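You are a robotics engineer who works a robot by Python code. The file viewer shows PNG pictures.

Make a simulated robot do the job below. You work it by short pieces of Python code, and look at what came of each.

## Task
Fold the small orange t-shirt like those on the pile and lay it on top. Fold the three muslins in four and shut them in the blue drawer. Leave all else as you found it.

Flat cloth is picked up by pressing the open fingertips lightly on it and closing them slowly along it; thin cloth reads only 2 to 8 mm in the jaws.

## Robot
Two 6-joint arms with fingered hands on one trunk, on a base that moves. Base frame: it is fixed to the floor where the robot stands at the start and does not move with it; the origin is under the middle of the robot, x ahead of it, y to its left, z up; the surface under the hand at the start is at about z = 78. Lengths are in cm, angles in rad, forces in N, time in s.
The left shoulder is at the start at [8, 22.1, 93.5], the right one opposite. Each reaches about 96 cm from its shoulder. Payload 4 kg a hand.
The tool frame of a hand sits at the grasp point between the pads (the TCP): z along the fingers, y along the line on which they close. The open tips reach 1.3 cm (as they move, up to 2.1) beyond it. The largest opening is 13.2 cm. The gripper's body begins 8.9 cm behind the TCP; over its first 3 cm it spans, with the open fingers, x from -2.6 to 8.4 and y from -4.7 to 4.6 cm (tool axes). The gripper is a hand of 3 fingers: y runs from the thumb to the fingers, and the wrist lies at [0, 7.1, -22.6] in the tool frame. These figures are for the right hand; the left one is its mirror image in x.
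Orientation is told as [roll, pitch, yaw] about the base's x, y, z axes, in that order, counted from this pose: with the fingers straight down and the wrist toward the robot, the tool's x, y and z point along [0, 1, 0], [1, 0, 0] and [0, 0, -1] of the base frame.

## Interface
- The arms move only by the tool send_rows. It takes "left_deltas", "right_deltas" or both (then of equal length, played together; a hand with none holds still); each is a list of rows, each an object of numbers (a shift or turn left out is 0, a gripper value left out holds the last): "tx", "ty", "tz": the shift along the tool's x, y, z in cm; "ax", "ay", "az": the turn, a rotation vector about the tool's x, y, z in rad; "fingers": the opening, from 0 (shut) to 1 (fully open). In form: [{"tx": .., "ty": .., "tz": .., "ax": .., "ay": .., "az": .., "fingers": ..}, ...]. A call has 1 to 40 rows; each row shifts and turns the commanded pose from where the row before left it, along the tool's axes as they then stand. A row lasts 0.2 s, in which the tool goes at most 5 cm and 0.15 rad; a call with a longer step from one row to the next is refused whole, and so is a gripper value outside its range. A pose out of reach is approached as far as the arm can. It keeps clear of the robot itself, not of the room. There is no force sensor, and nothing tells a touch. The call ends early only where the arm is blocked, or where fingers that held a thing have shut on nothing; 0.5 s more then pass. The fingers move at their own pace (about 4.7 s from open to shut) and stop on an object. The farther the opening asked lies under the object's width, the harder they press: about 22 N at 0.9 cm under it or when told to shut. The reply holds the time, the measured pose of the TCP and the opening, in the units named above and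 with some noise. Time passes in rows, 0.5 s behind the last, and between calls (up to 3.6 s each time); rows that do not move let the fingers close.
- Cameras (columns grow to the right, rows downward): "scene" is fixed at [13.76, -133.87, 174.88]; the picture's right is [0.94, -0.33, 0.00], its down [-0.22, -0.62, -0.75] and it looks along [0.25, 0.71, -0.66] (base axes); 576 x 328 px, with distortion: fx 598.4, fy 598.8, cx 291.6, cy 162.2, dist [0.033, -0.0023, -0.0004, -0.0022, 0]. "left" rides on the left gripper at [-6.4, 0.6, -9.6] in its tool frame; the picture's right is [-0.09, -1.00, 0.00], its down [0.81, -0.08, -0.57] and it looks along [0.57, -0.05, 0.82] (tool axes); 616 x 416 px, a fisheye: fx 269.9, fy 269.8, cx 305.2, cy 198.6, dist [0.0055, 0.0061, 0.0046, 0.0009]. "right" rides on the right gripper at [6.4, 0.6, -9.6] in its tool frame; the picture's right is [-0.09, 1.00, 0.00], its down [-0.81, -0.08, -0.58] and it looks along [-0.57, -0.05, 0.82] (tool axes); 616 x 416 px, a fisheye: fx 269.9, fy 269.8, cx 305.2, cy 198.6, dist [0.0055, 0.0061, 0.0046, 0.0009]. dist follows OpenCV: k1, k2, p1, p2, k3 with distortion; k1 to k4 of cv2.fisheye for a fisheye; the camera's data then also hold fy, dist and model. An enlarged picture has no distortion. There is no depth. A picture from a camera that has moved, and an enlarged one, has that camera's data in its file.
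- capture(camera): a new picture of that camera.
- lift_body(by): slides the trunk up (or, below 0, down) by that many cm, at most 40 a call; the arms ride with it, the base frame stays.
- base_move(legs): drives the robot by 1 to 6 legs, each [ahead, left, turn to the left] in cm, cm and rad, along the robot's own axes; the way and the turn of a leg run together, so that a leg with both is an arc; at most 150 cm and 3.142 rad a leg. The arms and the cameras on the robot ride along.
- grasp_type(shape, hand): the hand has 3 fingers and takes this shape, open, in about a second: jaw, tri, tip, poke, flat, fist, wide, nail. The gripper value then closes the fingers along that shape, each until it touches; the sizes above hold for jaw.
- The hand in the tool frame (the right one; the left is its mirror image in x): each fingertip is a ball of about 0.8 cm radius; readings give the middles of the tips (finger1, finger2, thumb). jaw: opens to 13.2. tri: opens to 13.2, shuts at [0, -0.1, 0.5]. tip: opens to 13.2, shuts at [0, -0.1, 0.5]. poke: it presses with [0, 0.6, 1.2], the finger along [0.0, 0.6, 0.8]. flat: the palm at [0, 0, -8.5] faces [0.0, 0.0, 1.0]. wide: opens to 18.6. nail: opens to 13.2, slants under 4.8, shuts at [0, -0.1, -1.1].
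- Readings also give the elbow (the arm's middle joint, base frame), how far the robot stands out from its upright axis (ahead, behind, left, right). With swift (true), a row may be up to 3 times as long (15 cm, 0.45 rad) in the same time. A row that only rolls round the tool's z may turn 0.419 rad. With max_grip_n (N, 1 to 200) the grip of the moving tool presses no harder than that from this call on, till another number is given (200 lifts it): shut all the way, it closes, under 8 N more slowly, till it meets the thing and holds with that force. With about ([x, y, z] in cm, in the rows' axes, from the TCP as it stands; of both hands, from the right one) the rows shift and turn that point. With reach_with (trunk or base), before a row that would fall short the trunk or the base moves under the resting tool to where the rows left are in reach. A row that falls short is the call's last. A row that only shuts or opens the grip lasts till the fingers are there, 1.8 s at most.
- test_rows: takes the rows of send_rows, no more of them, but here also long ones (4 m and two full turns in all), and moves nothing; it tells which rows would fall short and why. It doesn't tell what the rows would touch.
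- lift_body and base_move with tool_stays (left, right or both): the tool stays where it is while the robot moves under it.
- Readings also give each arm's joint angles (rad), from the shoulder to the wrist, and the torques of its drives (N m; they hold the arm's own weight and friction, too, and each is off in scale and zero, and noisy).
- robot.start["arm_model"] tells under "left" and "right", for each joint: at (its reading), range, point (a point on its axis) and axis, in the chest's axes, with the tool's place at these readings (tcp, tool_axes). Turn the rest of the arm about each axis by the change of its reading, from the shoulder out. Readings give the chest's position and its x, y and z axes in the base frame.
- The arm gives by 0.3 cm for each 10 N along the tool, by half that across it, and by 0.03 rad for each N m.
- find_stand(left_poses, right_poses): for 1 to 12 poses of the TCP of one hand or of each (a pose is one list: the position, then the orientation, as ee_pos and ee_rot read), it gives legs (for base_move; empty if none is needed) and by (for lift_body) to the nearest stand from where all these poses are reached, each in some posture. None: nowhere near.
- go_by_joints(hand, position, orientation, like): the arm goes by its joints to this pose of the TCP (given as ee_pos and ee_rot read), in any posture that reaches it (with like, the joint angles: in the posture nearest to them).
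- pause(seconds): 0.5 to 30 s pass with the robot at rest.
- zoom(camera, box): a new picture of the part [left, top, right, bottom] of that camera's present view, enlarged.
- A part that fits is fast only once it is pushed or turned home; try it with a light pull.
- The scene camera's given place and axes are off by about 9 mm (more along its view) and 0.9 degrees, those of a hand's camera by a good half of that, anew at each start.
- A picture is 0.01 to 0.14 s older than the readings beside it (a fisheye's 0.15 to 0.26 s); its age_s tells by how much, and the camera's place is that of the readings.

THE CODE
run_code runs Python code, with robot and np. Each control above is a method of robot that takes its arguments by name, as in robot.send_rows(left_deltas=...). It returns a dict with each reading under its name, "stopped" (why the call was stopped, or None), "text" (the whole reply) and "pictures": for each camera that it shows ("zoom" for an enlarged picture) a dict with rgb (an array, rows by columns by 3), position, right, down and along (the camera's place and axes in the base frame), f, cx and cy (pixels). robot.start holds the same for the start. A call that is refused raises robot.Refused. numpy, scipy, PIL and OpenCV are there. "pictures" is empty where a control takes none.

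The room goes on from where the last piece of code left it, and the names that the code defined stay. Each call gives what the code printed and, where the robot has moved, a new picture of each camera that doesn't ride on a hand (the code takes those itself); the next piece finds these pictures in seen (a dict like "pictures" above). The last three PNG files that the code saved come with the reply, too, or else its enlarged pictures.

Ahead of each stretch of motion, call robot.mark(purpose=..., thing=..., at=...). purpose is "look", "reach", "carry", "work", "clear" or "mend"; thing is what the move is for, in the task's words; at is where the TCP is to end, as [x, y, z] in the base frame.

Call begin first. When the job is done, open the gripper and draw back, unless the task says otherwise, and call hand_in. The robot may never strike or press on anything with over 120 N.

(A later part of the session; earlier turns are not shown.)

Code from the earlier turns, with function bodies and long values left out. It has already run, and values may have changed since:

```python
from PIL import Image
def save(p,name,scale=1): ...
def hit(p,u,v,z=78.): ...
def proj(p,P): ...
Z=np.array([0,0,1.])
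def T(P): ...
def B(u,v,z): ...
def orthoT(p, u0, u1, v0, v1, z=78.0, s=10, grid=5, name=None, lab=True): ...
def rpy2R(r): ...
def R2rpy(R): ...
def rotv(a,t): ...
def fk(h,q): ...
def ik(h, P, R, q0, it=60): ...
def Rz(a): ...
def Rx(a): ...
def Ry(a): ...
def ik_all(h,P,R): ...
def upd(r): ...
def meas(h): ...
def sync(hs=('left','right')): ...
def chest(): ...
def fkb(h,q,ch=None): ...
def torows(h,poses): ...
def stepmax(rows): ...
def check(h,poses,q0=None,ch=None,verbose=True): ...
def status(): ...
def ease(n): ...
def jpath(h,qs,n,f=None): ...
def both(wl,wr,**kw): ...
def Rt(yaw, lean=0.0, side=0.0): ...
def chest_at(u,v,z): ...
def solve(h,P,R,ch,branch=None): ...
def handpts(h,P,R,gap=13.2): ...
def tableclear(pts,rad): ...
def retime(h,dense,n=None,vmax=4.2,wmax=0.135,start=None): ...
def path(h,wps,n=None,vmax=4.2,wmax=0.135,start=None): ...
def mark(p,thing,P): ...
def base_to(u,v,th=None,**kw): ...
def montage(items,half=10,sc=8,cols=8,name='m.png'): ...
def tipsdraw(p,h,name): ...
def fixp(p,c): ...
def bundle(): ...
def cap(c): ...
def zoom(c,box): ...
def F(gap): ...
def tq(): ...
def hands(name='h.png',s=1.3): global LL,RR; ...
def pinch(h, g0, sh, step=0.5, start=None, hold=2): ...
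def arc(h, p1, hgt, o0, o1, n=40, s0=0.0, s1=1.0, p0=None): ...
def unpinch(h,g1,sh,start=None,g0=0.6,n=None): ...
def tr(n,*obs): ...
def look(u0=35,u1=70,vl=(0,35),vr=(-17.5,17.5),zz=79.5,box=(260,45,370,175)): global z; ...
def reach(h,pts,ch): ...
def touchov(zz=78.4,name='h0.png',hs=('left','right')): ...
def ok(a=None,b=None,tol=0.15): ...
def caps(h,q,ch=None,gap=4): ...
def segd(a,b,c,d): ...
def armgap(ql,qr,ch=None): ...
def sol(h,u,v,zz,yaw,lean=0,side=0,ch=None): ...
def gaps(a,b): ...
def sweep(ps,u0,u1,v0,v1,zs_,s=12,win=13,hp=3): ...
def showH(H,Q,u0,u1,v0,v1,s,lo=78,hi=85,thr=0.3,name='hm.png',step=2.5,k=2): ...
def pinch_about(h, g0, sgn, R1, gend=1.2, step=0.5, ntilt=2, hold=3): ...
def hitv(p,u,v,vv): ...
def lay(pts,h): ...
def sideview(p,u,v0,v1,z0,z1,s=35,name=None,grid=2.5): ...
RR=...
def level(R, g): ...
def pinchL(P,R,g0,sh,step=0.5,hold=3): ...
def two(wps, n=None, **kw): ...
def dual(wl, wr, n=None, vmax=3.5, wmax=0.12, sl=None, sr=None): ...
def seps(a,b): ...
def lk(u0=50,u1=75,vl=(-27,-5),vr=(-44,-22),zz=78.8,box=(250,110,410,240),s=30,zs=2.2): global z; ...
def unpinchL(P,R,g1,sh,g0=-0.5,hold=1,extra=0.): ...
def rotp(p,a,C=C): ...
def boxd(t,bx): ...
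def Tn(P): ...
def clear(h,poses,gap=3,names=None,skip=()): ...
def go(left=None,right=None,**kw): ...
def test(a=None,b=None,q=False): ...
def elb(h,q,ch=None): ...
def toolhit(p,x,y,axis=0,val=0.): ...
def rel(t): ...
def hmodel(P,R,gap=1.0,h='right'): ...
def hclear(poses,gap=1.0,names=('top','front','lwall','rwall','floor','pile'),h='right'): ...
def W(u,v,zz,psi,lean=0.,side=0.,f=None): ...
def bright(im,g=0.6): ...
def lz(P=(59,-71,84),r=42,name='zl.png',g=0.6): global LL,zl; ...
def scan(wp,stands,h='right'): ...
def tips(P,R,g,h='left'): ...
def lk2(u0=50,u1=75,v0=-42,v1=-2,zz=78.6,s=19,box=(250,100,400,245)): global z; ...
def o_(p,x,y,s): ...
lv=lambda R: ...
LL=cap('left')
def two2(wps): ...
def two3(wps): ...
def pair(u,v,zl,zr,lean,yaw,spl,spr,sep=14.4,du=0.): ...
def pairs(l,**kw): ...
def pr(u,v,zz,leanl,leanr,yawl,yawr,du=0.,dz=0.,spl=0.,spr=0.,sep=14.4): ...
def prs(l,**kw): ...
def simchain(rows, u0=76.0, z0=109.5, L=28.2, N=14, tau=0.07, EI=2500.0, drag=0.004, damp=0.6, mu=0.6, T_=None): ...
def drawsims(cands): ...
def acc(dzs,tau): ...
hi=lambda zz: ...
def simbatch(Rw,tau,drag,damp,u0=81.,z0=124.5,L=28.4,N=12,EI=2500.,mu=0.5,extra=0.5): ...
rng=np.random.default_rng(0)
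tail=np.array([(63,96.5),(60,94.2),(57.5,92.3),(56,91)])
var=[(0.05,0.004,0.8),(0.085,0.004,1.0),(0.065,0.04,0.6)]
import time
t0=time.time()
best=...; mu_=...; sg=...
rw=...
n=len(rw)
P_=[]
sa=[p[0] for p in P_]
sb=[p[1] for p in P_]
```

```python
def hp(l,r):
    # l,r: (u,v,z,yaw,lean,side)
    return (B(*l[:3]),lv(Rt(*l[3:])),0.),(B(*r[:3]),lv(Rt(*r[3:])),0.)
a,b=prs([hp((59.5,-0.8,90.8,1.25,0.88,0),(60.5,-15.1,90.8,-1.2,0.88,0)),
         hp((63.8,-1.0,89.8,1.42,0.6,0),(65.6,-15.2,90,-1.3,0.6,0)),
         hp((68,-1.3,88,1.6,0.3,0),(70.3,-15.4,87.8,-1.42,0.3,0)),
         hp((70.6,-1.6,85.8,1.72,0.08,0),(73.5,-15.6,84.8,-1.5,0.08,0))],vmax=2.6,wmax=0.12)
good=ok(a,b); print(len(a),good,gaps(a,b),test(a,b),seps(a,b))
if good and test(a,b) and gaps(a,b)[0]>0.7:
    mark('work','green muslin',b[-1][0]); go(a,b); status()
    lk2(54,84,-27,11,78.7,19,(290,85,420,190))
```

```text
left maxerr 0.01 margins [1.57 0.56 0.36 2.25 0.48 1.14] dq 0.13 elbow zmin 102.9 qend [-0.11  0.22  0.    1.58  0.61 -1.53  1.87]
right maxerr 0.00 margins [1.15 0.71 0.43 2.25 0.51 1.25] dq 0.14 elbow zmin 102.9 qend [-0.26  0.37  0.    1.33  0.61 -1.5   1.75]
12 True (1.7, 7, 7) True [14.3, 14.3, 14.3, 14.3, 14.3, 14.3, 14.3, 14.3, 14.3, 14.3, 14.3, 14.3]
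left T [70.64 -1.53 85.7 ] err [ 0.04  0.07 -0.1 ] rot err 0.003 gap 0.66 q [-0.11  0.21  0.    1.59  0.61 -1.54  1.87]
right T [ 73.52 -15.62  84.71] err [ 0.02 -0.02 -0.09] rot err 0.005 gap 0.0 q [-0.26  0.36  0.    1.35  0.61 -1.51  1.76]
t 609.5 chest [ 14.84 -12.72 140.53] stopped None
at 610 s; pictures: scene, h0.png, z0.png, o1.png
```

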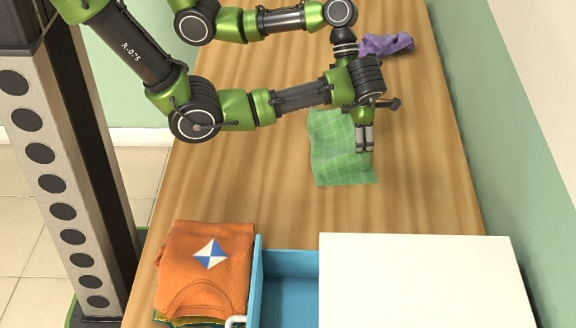

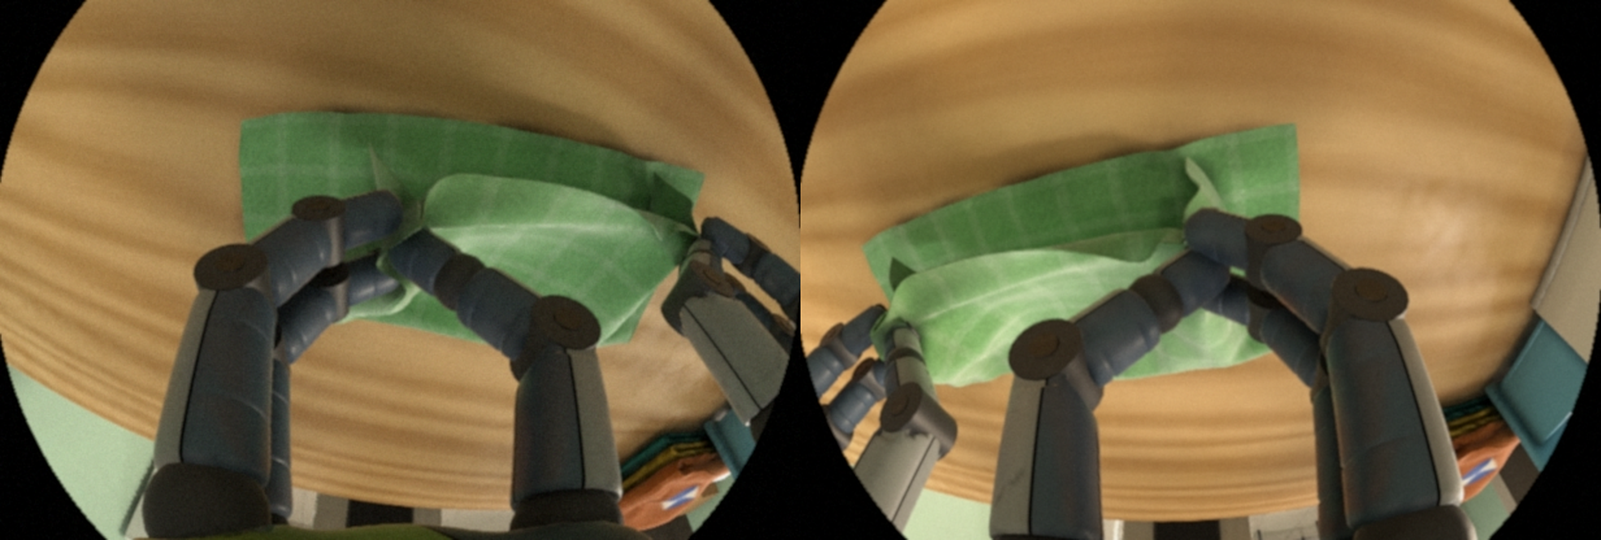

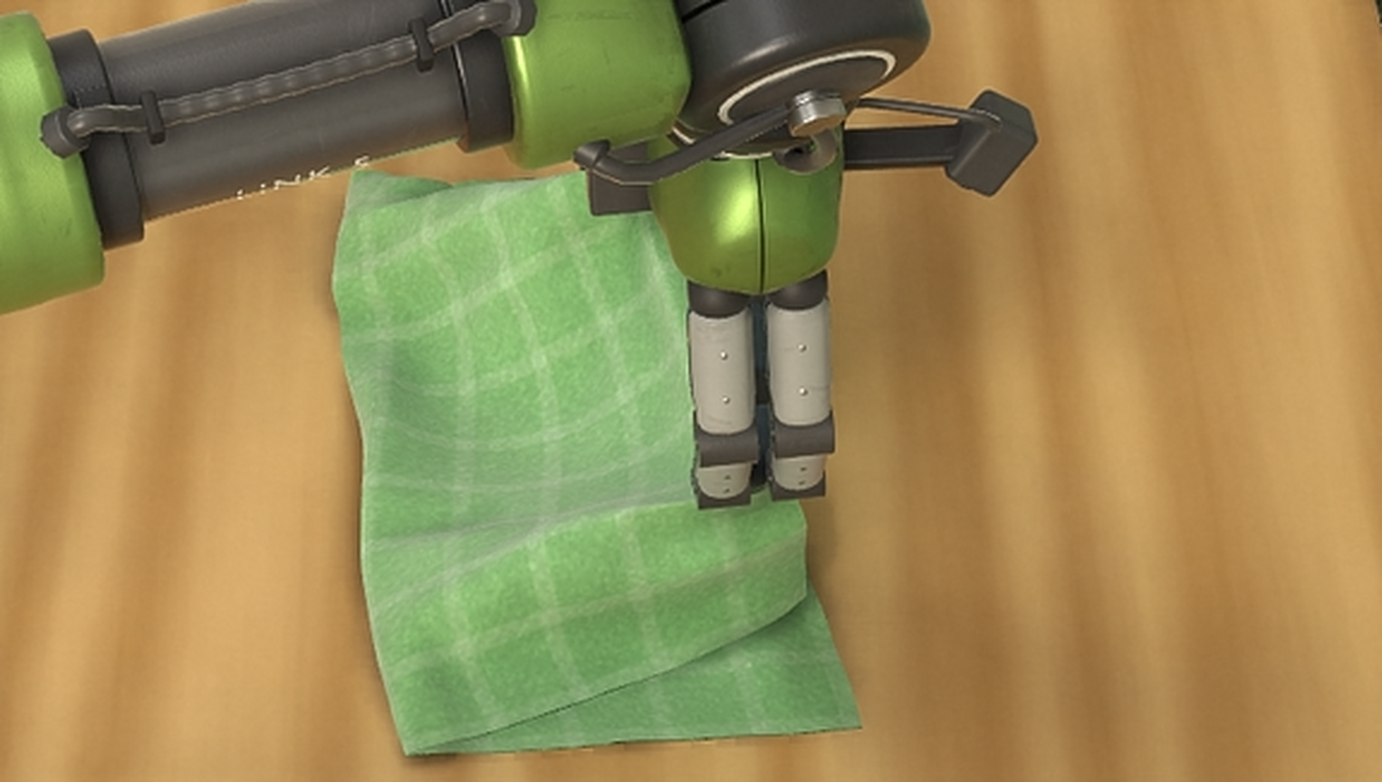

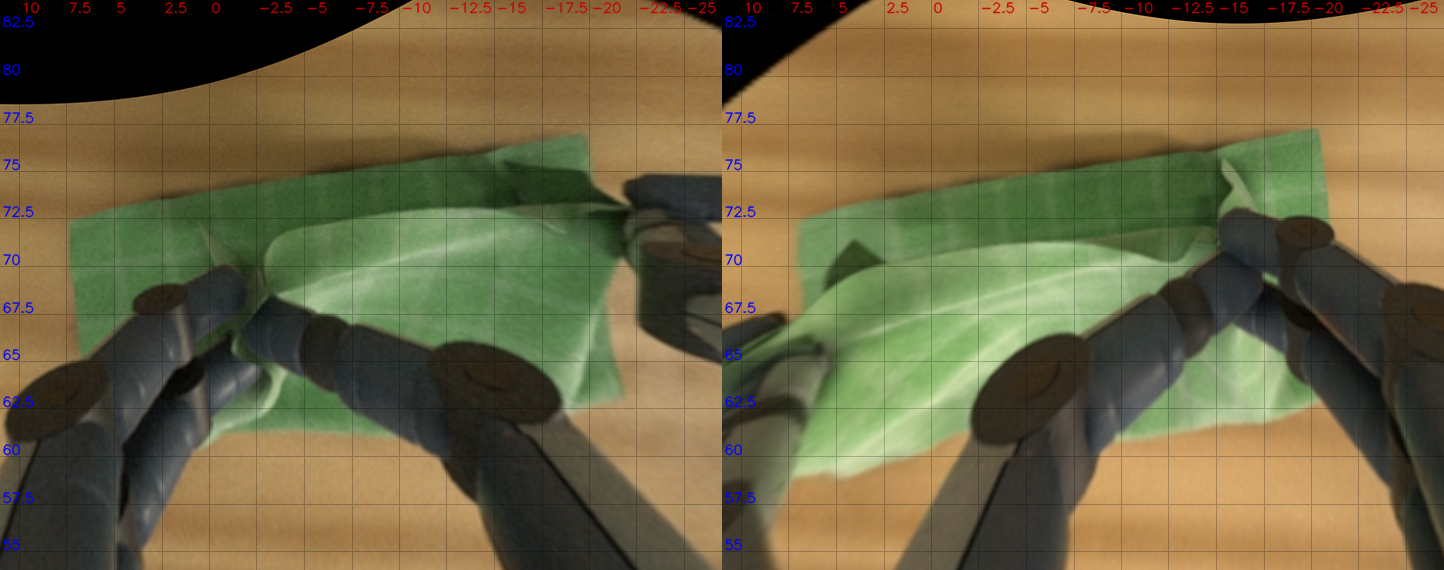

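```python
tr('A',o_(LL,370,148,1.3),o_(RR,893-801,258,1.3)); tr('B',o_(RR,1186-801,158,1.3),o_(LL,652,172,1.3))
print(T(hit(LL,*o_(LL,241,122,1.3)[1:],78.3)),T(hit(RR,*o_(RR,1297-801,124,1.3)[1:],78.3)))
zl=zoom('left',(200,80,400,280)); zr=zoom('right',(220,80,420,280)); save(bright(np.hstack([zl['rgb'],zr['rgb']]),0.8),'h1.png',1.3)
z=zoom('scene',(335,135,395,190)); save(bright(z['rgb'],0.8),'z0.png',1.8)
```

```text
A [72.91  0.31 81.82] [0.06 0.06]
B [ 75.57 -15.29  78.71] [0.06 0.06]
[72.17  7.55 78.3 ] [ 77.16 -20.56  78.3 ]
at 614 s; pictures: h1.png, z0.png
```

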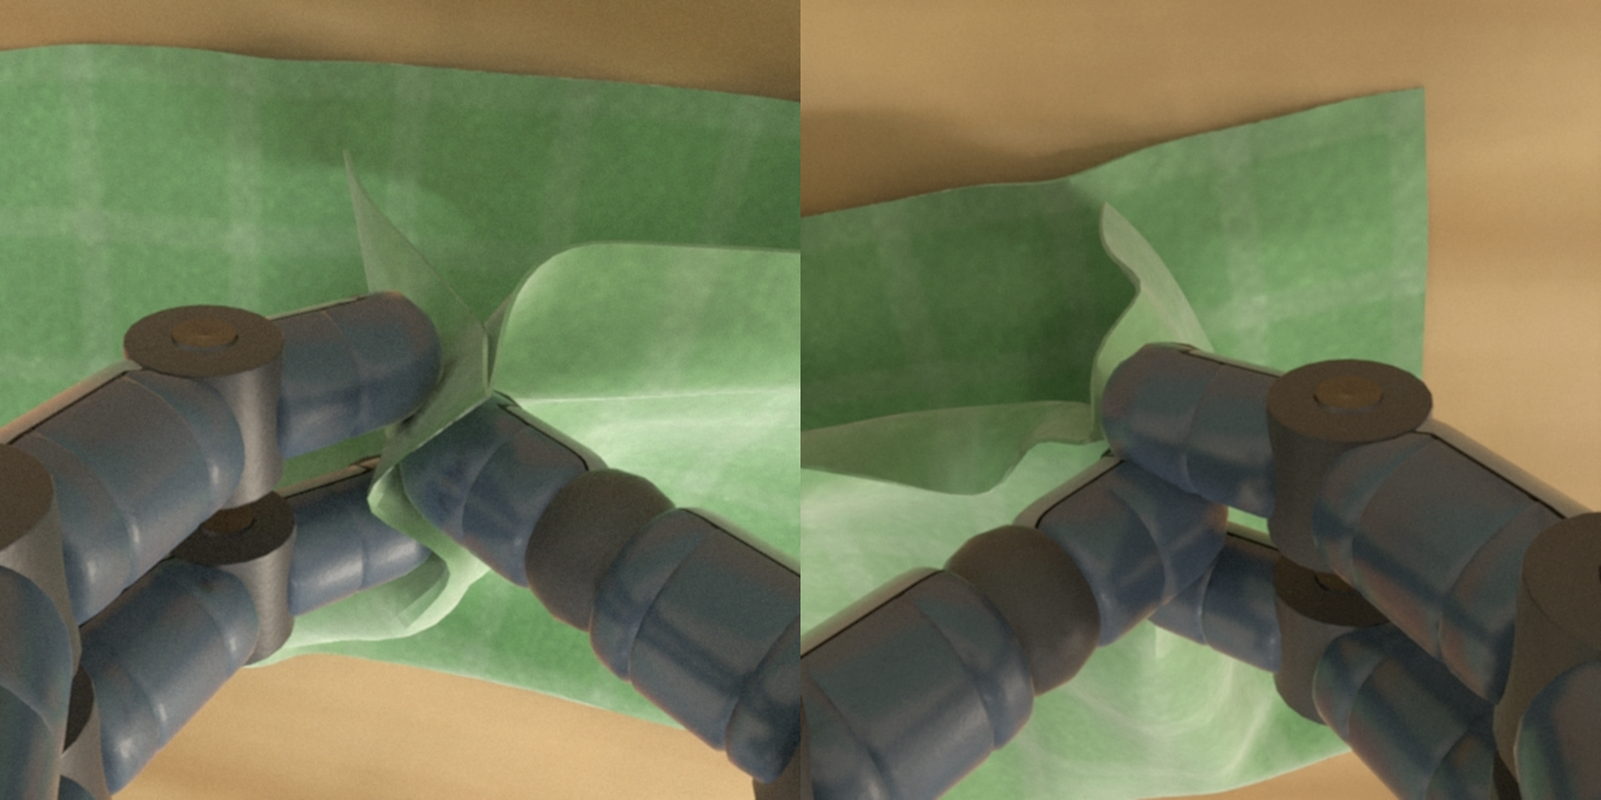

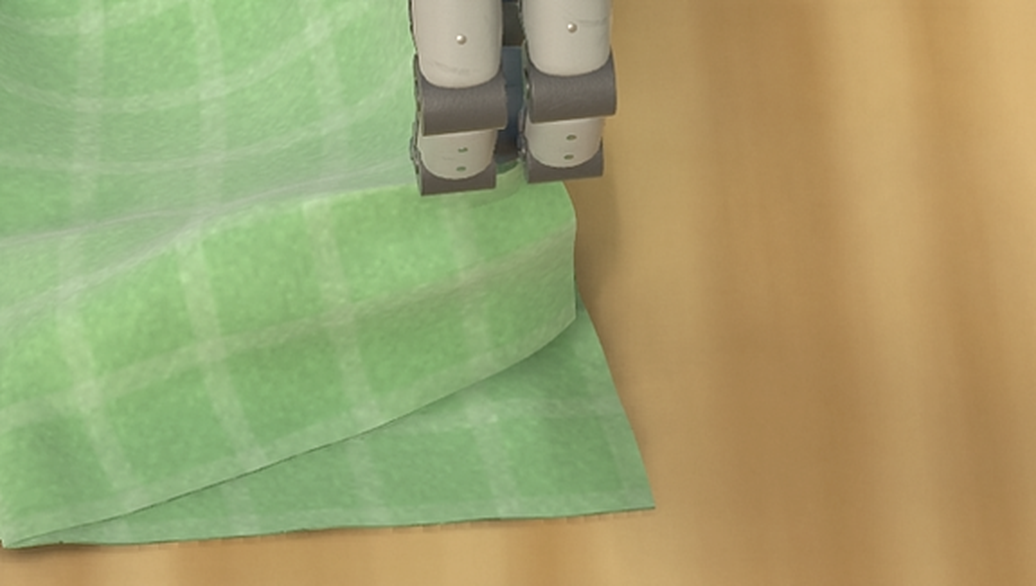

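```python
a,b=prs([hp((71.2,-3.9,86.3,1.73,0.05,0),(74.3,-17.8,85.3,-1.47,0.05,0)),
         hp((71.4,-2.8,85.3,1.74,0.03,0),(74.6,-16.7,84.0,-1.45,0.03,0)),
         hp((71.6,-0.5,84.3,1.75,0.0,0),(74.9,-14.3,82.3,-1.43,0.0,0)),
         hp((71.7,0.5,83.3,1.75,0.0,0),(75.1,-13.2,80.8,-1.41,0.0,0)),
         hp((71.9,-0.3,81.0,1.75,0.0,0),(75.2,-13.7,79.9,-1.4,0.0,0)),
         hp((71.95,-0.15,79.5,1.75,0.0,0),(75.2,-14.0,79.5,-1.4,0.0,0))],vmax=1.6,wmax=0.12)
good=ok(a,b); print(len(a),good,gaps(a,b),test(a,b),seps(a,b))
if good and test(a,b) and gaps(a,b)[0]>0.7:
    mark('work','green muslin',b[-1][0]); go(a,b); status()
    lk2(54,84,-27,11,78.7,19,(290,85,420,190))
```

```text
left maxerr 0.02 margins [1.71 1.37 0.98 2.24 0.46 1.07] dq 0.05 elbow zmin 104.7 qend [-0.08  0.29  0.    1.3   0.62 -1.43  1.79]
right maxerr 0.02 margins [1.58 1.52 0.9  2.21 0.44 1.25] dq 0.07 elbow zmin 106.9 qend [-0.27  0.53  0.    0.93  0.65 -1.42  1.58]
11 True (1.3, 7, 7) True [14.3, 14.3, 14.3, 14.3, 14.3, 14.3, 14.3, 14.1, 13.9, 14.1, 14.2]
left T [72.08 -0.09 79.47] err [ 0.13  0.06 -0.03] rot err 0.004 gap 0.68 q [-0.08  0.28  0.    1.31  0.62 -1.43  1.79]
right T [ 75.25 -13.99  79.46] err [ 0.05  0.01 -0.04] rot err 0.006 gap 0.0 q [-0.27  0.52  0.    0.94  0.65 -1.42  1.59]
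t 618.0 chest [ 14.83 -12.73 140.53] stopped None
at 618 s; pictures: scene, h0.png, z0.png, o1.png
```

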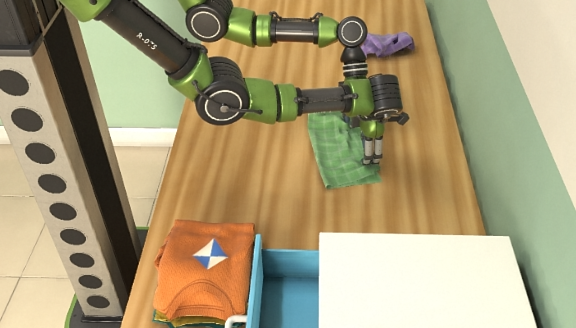

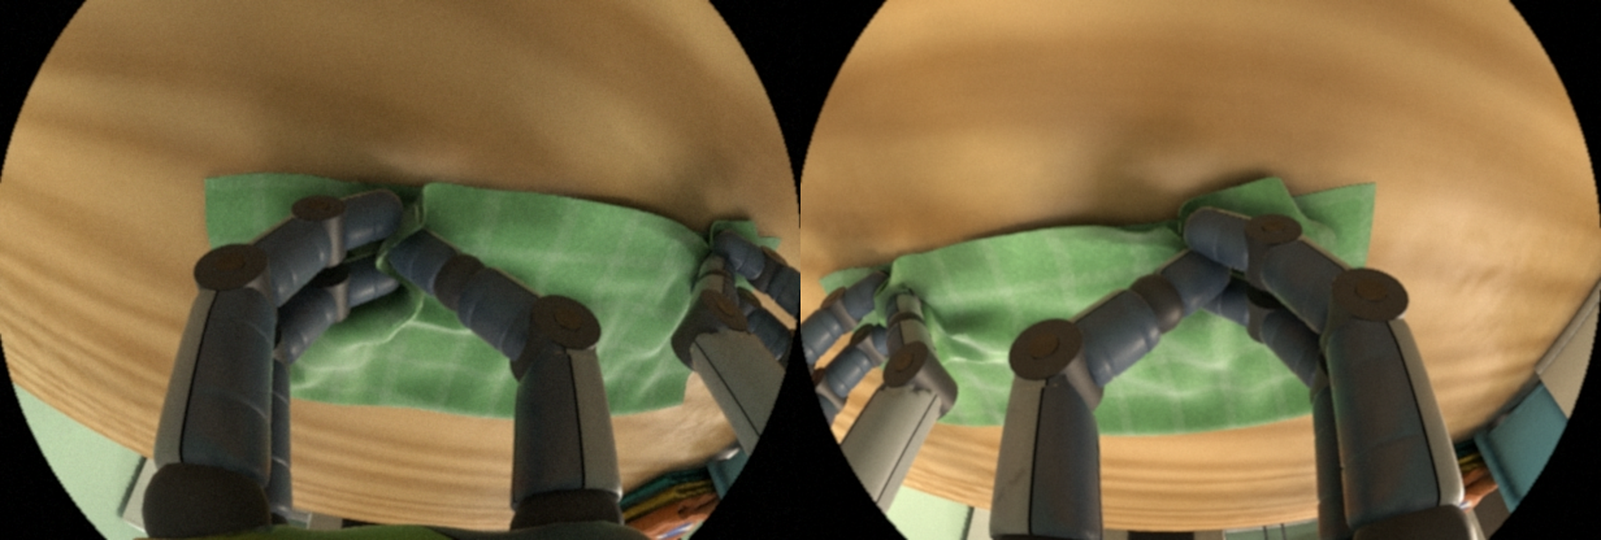

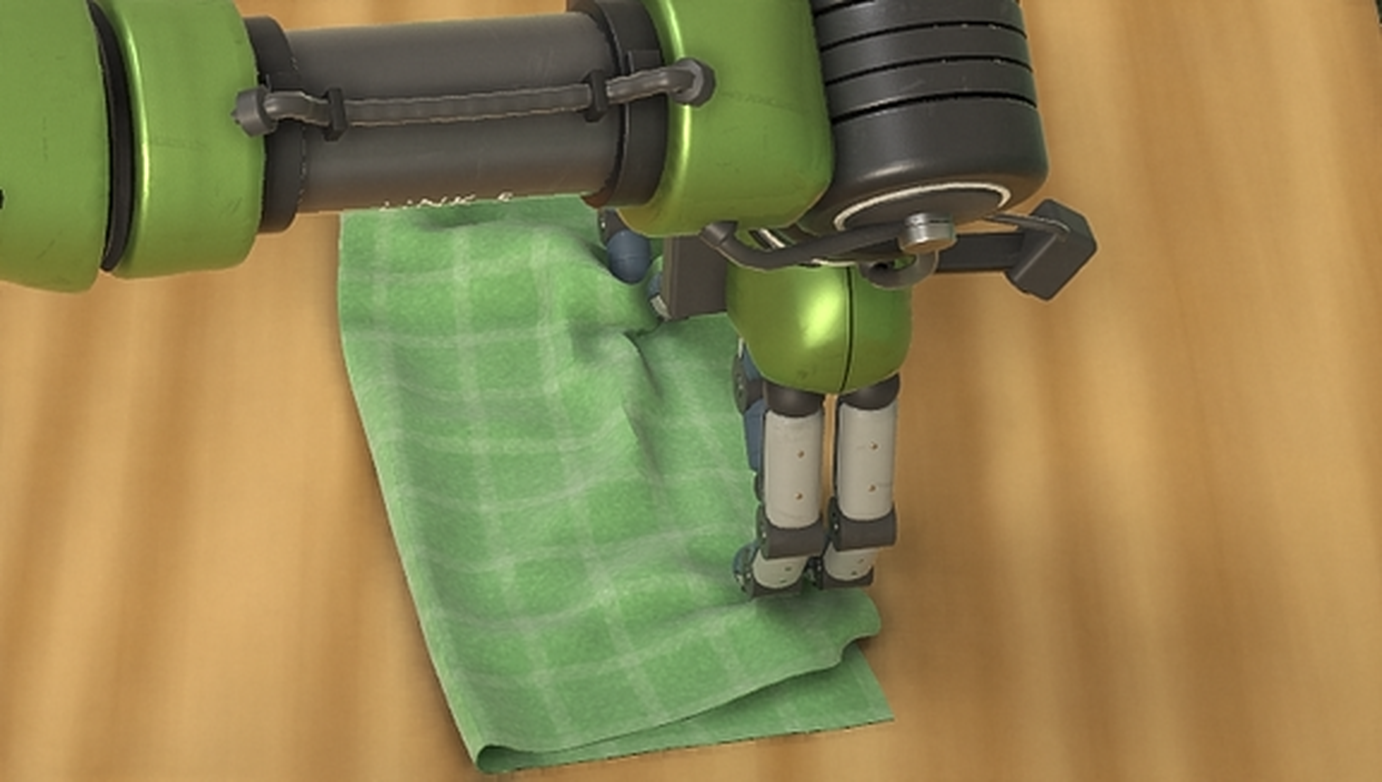

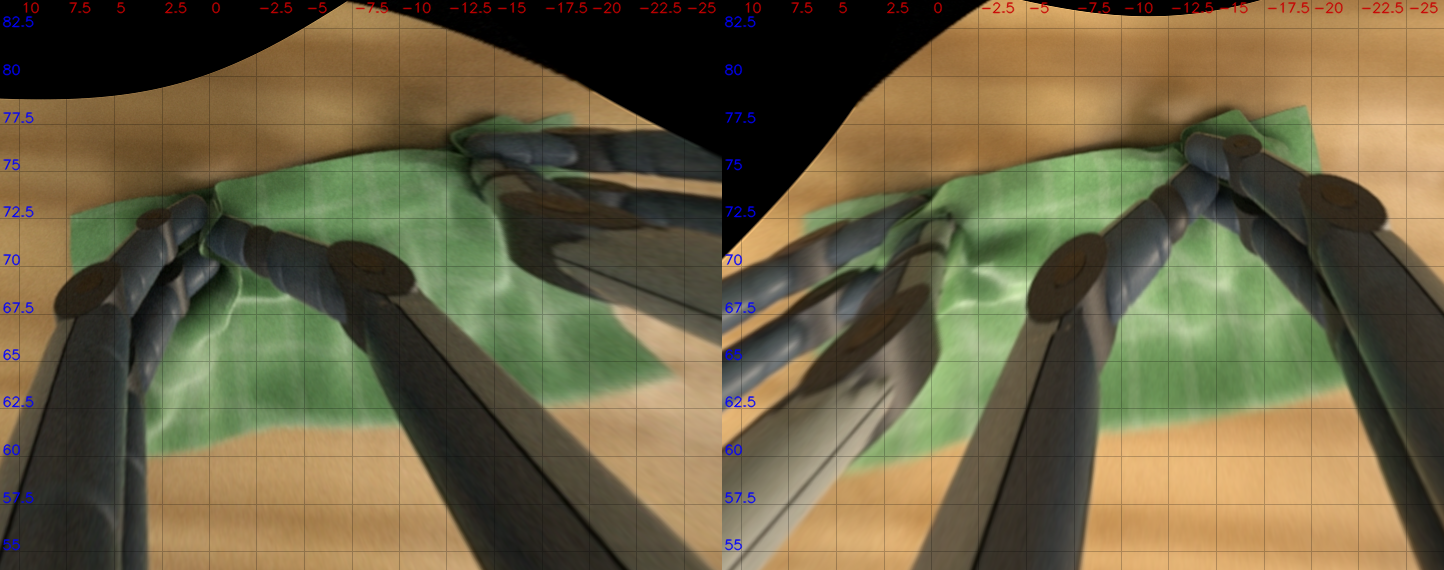

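```python
zl=zoom('left',(140,90,340,290)); zr=zoom('right',(280,100,460,260)); save(bright(np.hstack([zl['rgb'],zr['rgb']]),0.7),'h1.png',1.3)
z=zoom('scene',(350,155,395,190)); save(bright(z['rgb'],0.8),'z0.png',1.8)
zr2=zoom('right',(5,185,115,275)); save(bright(zr2['rgb'],0.7),'zr.png',1.4)
```

```text
at 618 s; pictures: h1.png, z0.png, zr.png
```

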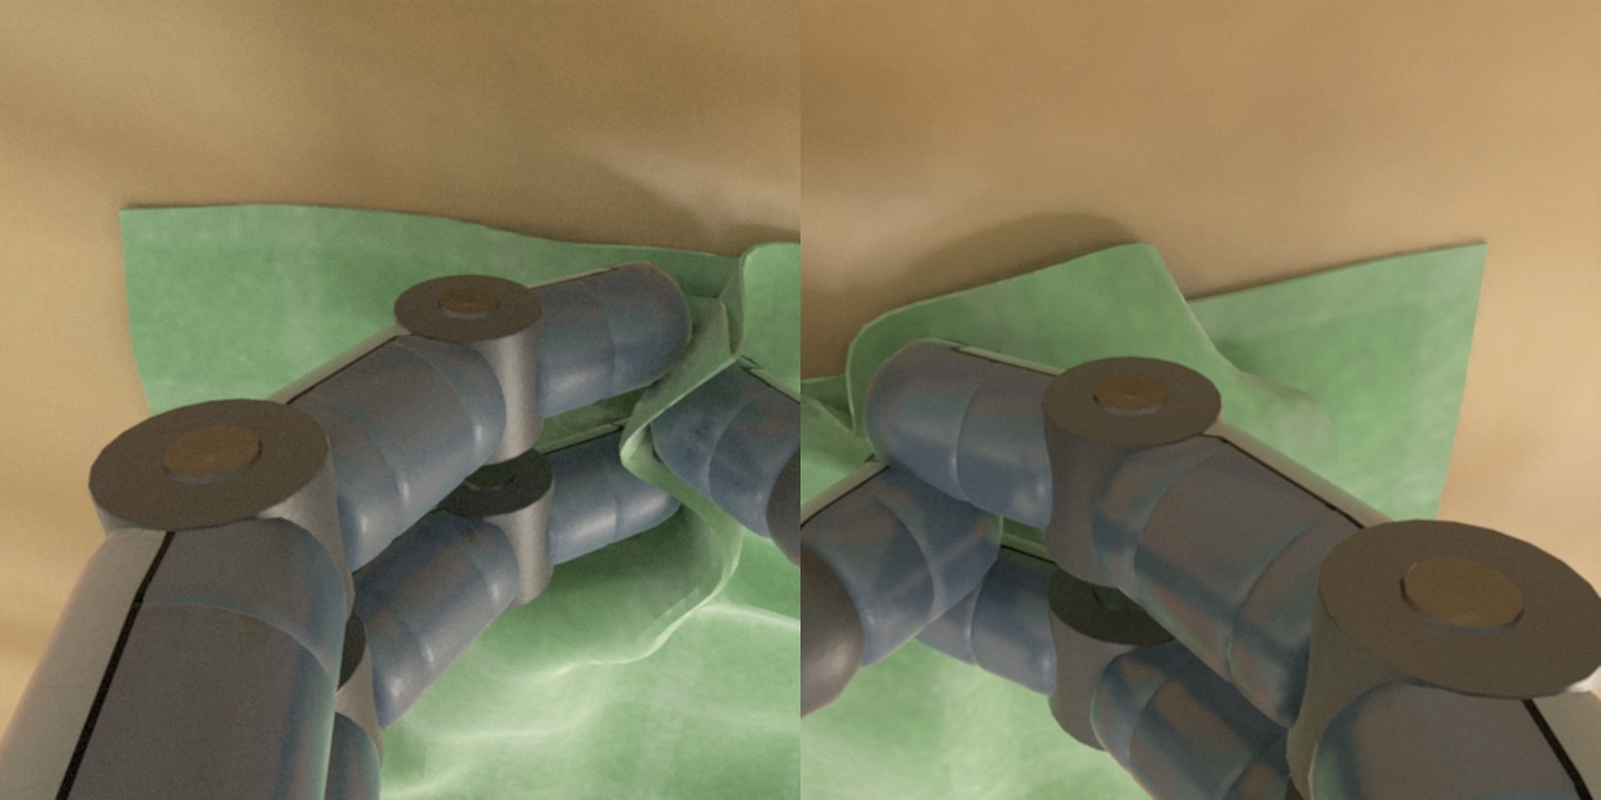

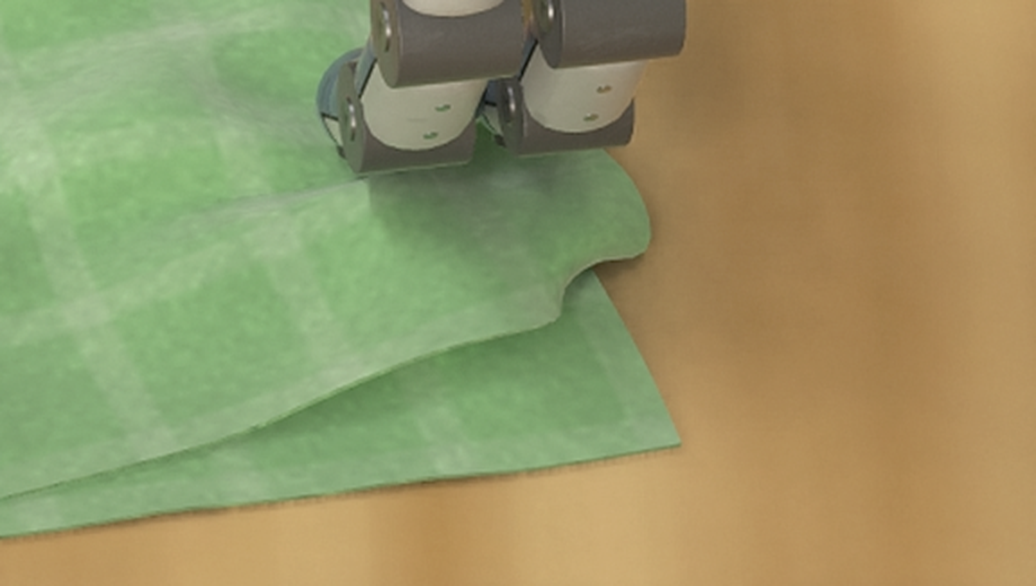

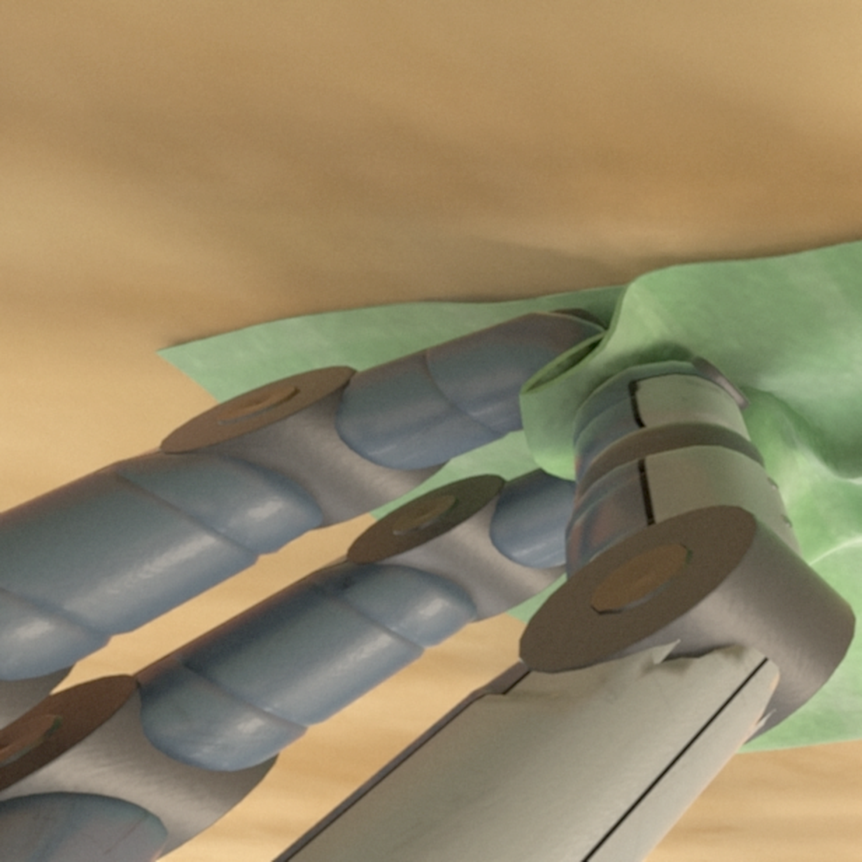

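```python
PL=B(71.95,-0.15,79.35); RL=Rt(1.77); PR=B(75.1,-13.9,79.5); RRr=Rt(-1.42)
a=[(PL,lv(RL),0.)]+unpinchL(PL,RL,4.2,-1); b=[(PR,lv(RRr),0.)]+unpinchL(PR,RRr,2.2,-1)
b=b+[(b[-1][0]+Z*min(0.6*(i+1),1.2),b[-1][1],F(2.2)) for i in range(len(a)-len(b))]
a2,b2=dual([(a[-1][0]+Z*2.5,a[-1][1],F(4.2)),(B(66,4,87.5),Rt(1.75,0.1),F(1.7))],[(b[-1][0]+Z*2,b[-1][1],F(2.2)),(B(69,-16,87.5),Rt(-1.4,0.1),F(1.7))],sl=a[-1][:2],sr=b[-1][:2],vmax=2.6)
a+=a2; b+=b2
good=ok(a,b); print(len(a),good,gaps(a,b),test(a,b))
if good and test(a,b):
    mark('clear','green muslin',b[-1][0]); go(a,b); status()
    lk2(54,84,-27,11,78.7,19,(290,95,410,200))
```

```text
left maxerr 0.01 margins [1.79 1.22 0.76 2.17 0.37 1.19] dq 0.13 elbow zmin 103.4 qend [ 0.04  0.06  0.    1.81  0.69 -1.63  1.81]
right maxerr 0.01 margins [1.59 1.4  0.91 2.19 0.37 1.27] dq 0.16 elbow zmin 105.1 qend [-0.25  0.25  0.    1.58  0.67 -1.64  1.73]
17 True (1.4, 7, 7) True
left T [66.04  4.07 87.48] err [ 0.04  0.07 -0.02] rot err 0.002 gap 1.75 q [ 0.04  0.06  0.    1.81  0.69 -1.64  1.81]
right T [ 69.   -15.99  87.5 ] err [0.   0.01 0.  ] rot err 0.003 gap 1.84 q [-0.26  0.25  0.    1.58  0.67 -1.64  1.74]
t 622.7 chest [ 14.77 -12.72 140.53] stopped None
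at 623 s; pictures: scene, h0.png, z0.png, o1.png
```

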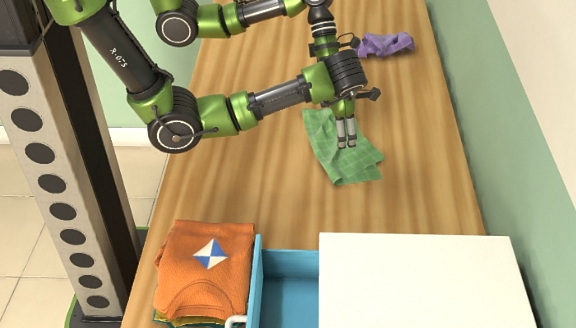

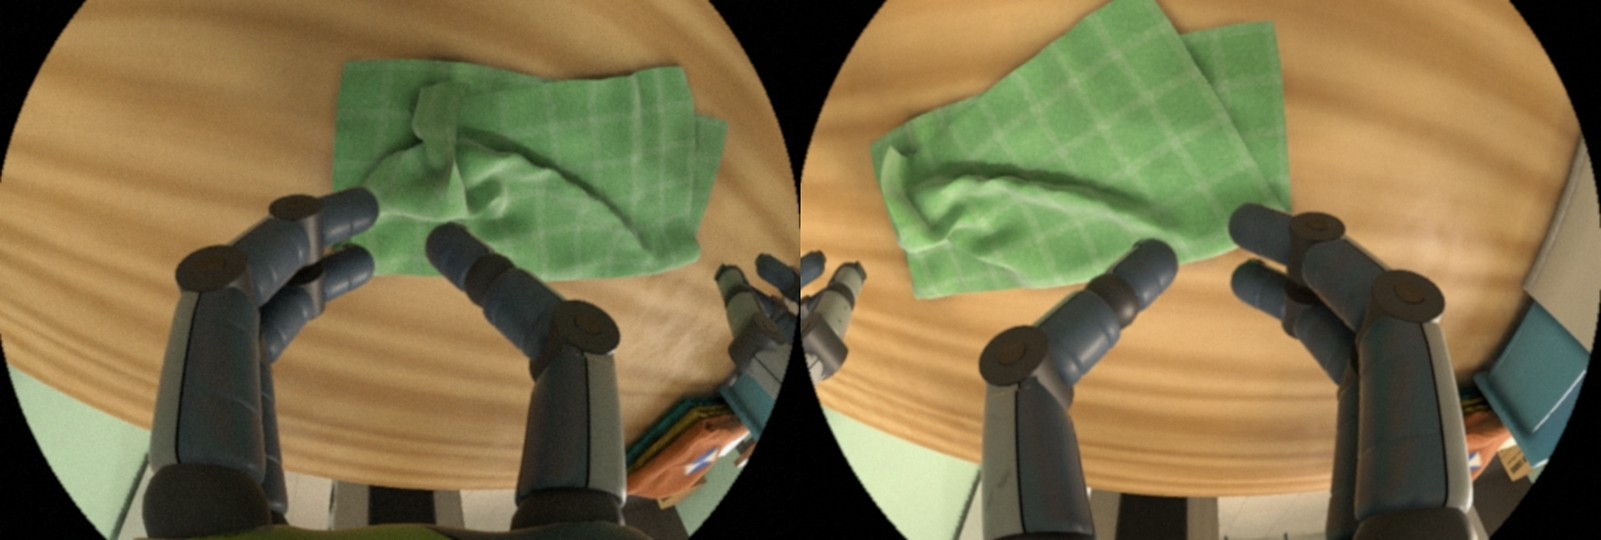

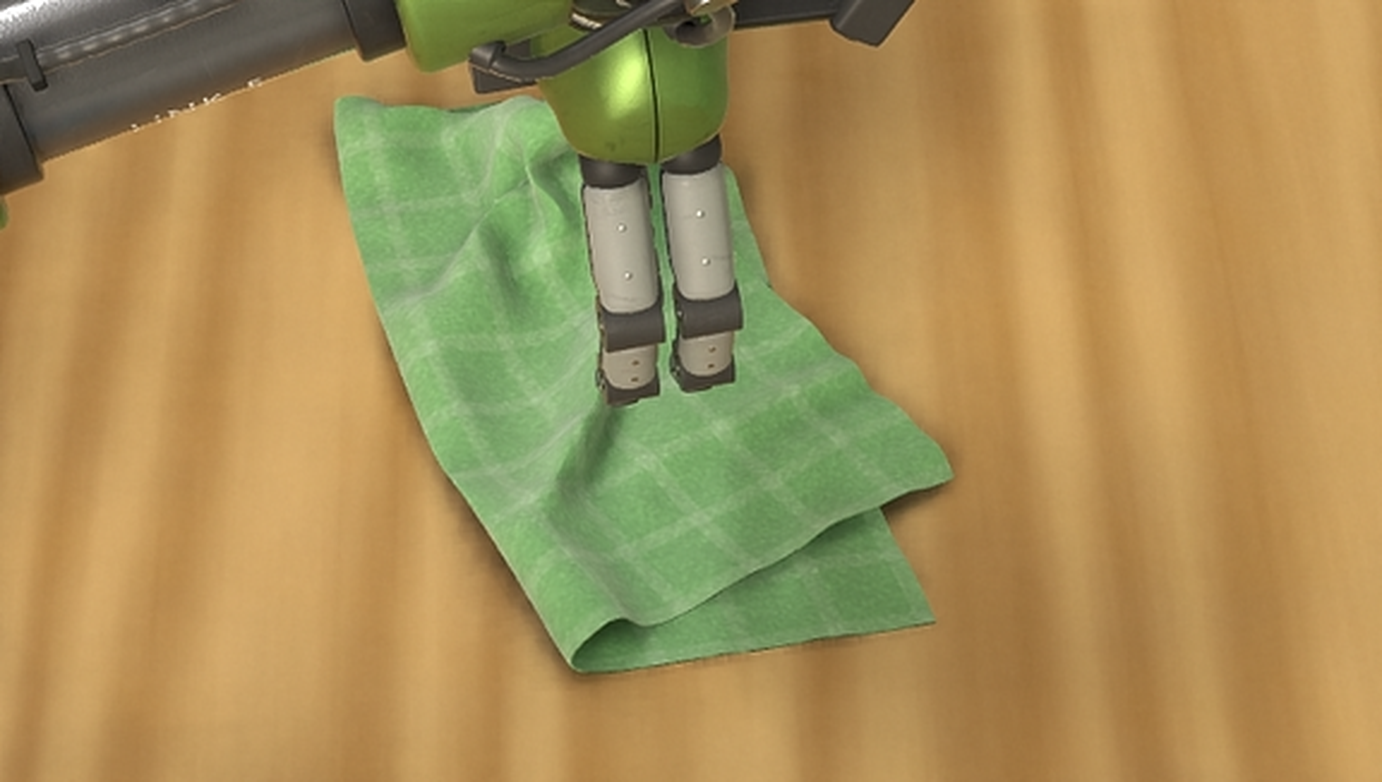

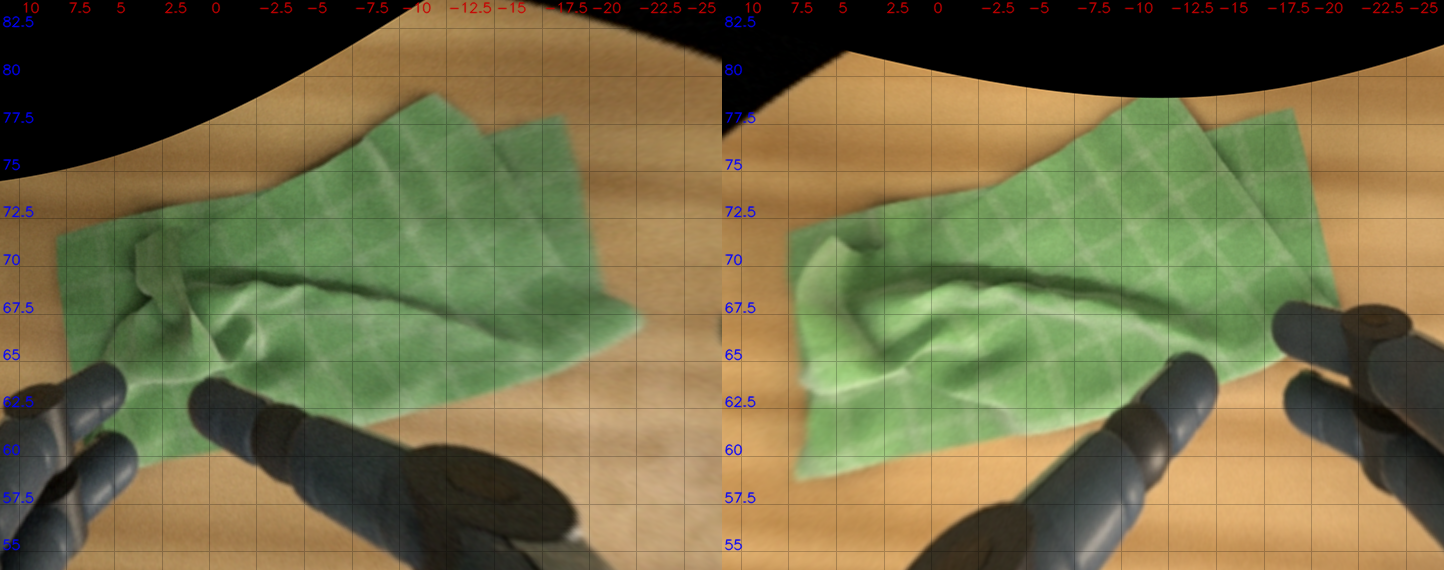

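```python
zl=zoom('left',(240,20,460,220)); zr=zoom('right',(40,70,200,240)); save(bright(np.hstack([zl['rgb'],zr['rgb']]),0.7),'h1.png',1.45)
zl3=zoom('left',(240,0,580,240)); zr3=zoom('right',(60,0,400,240))
Image.fromarray(bright(np.hstack([orthoT(zl3,55,83,-24,10,z=78.8,s=23,grid=2.5),orthoT(zr3,55,83,-24,10,z=78.8,s=23,grid=2.5)]),0.8)).save('o1.png')
```

```text
at 623 s; pictures: h1.png, o1.png
```

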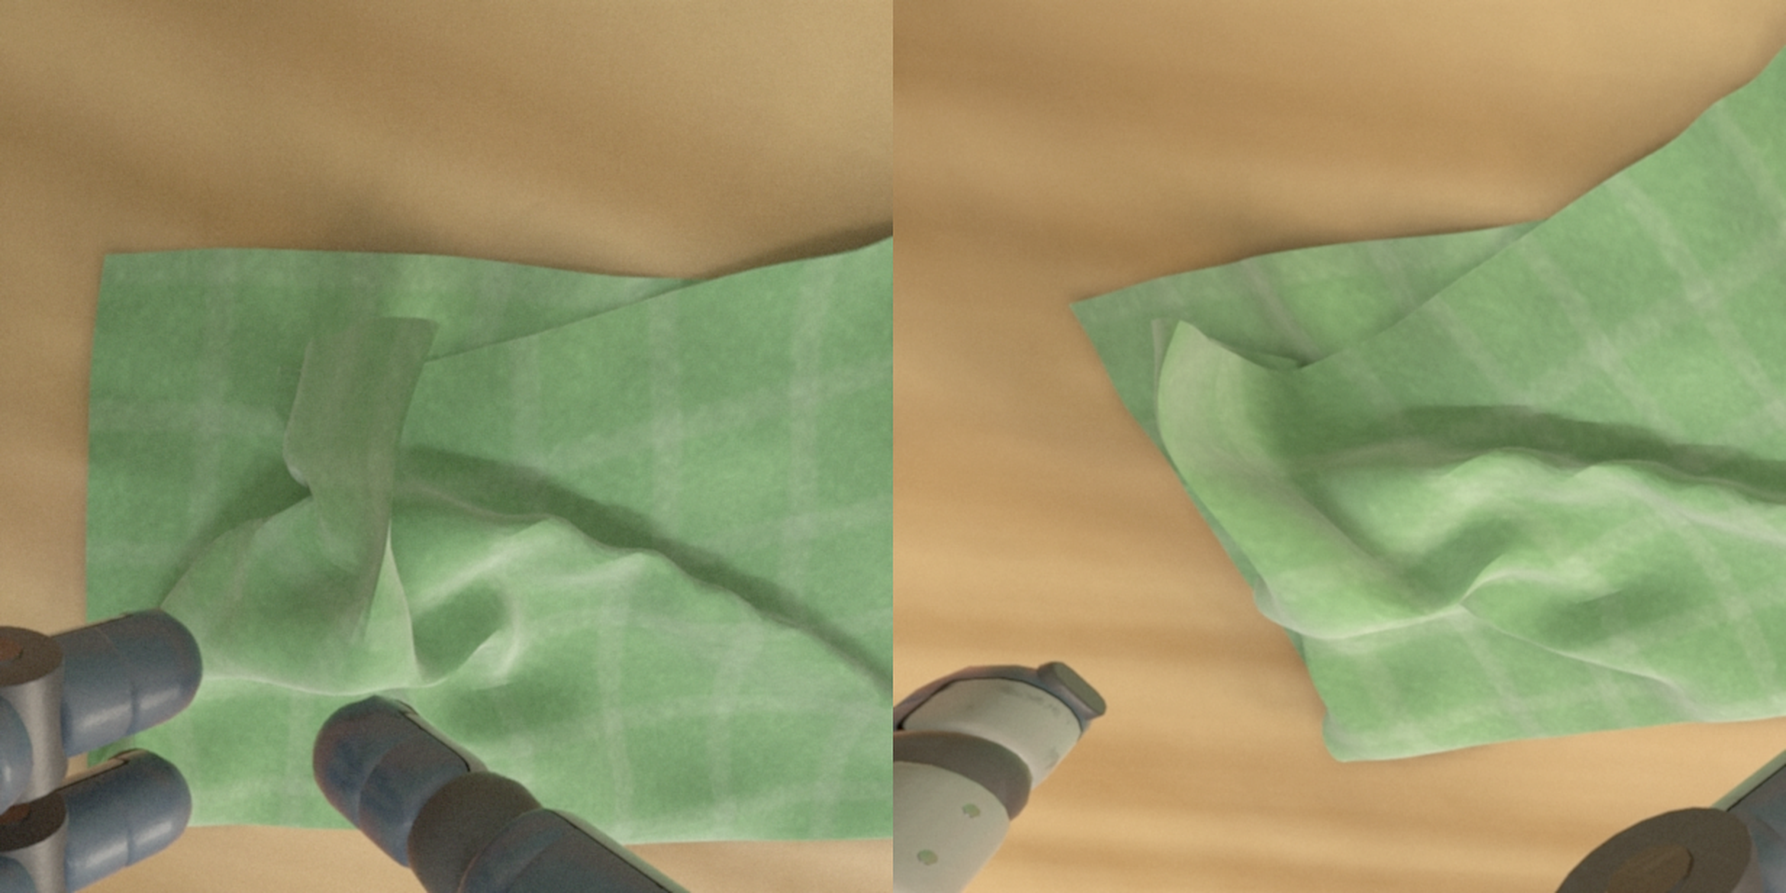

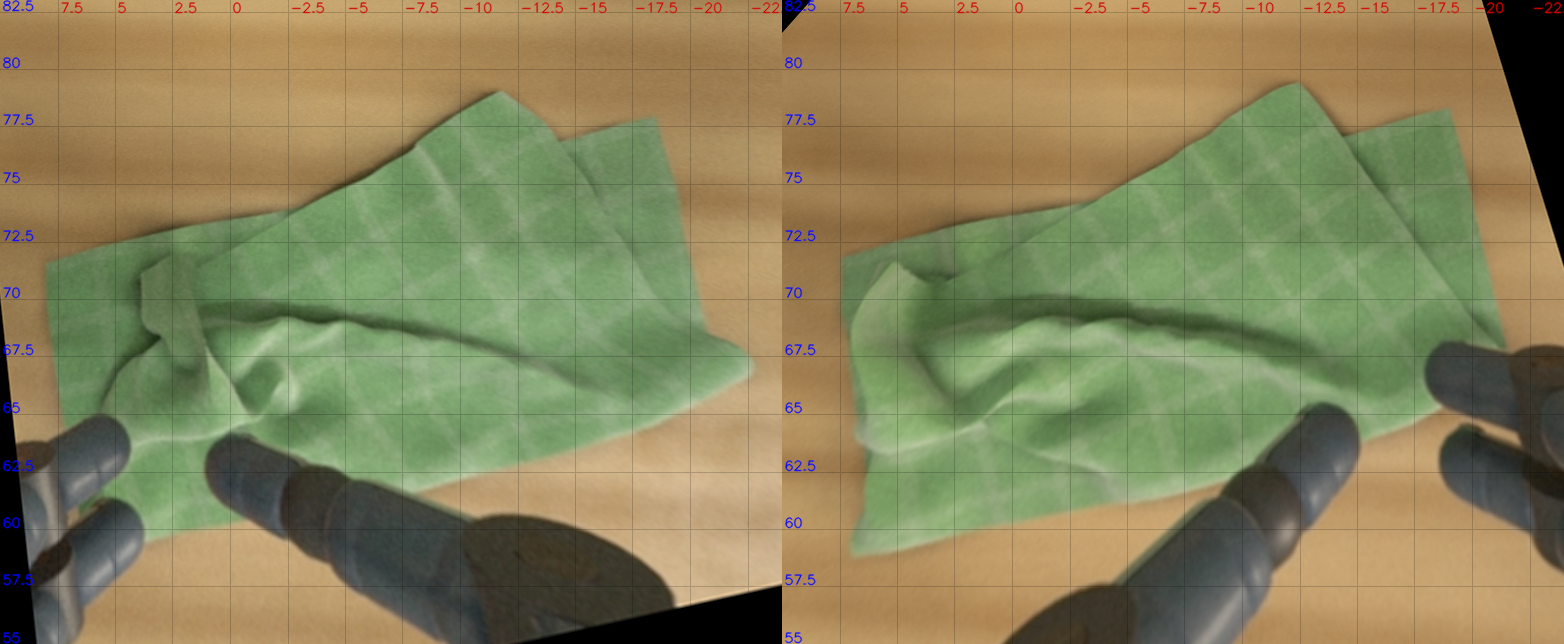

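```python
tr('crest end',o_(zl,436,322,1.45),o_(zr,1180-893,321,1.45))
tr('crest2',o_(zl,385,317,1.45),o_(zr,1153-893,320,1.45))
tr('foot',o_(zl,417,683,1.45),o_(zr,1462-893,610,1.45))
tr('ridge',o_(zl,548,521,1.45),o_(zr,1510-893,450,1.45))
tr('C',o_(zl,105,255,1.45),o_(zr,1070-893,302,1.45))
for x,y in ((310,345),(285,450),(310,490)): print([T(hit(zl,*o_(zl,x,y,1.45)[1:],zz)) for zz in (79,80,81,82)])
z=zoom('scene',(355,145,395,190)); save(bright(z['rgb'],0.8),'z0.png',1.8)
c=proj(RR,B(78,-14,78.5))[0]; zr2=zoom('right',(c[0]-70,0,c[0]+70,70)); orthoT(zr2,72,83,-22,-5,z=78.3,s=55,grid=2.5,name='o1.png')
```

```text
crest end [72.03  2.15 81.53] [0.06 0.06]
crest2 [71.93  2.97 81.25] [0.09 0.09]
foot [65.39 -0.21 80.49] [0.06 0.06]
ridge [69.28 -1.96 79.55] [0.11 0.11]
C [71.65  8.08 78.23] [0.09 0.09]
[array([71.08,  3.83, 79.  ]), array([71.09,  3.94, 80.  ]), array([71.1 ,  4.05, 81.  ]), array([71.12,  4.16, 82.  ])]
[array([69.09,  3.77, 79.  ]), array([69.21,  3.89, 80.  ]), array([69.33,  4.  , 81.  ]), array([69.45,  4.11, 82.  ])]
[array([68.45,  3.03, 79.  ]), array([68.6 ,  3.19, 80.  ]), array([68.76,  3.34, 81.  ]), array([68.91,  3.49, 82.  ])]
at 623 s; pictures: z0.png, o1.png
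```

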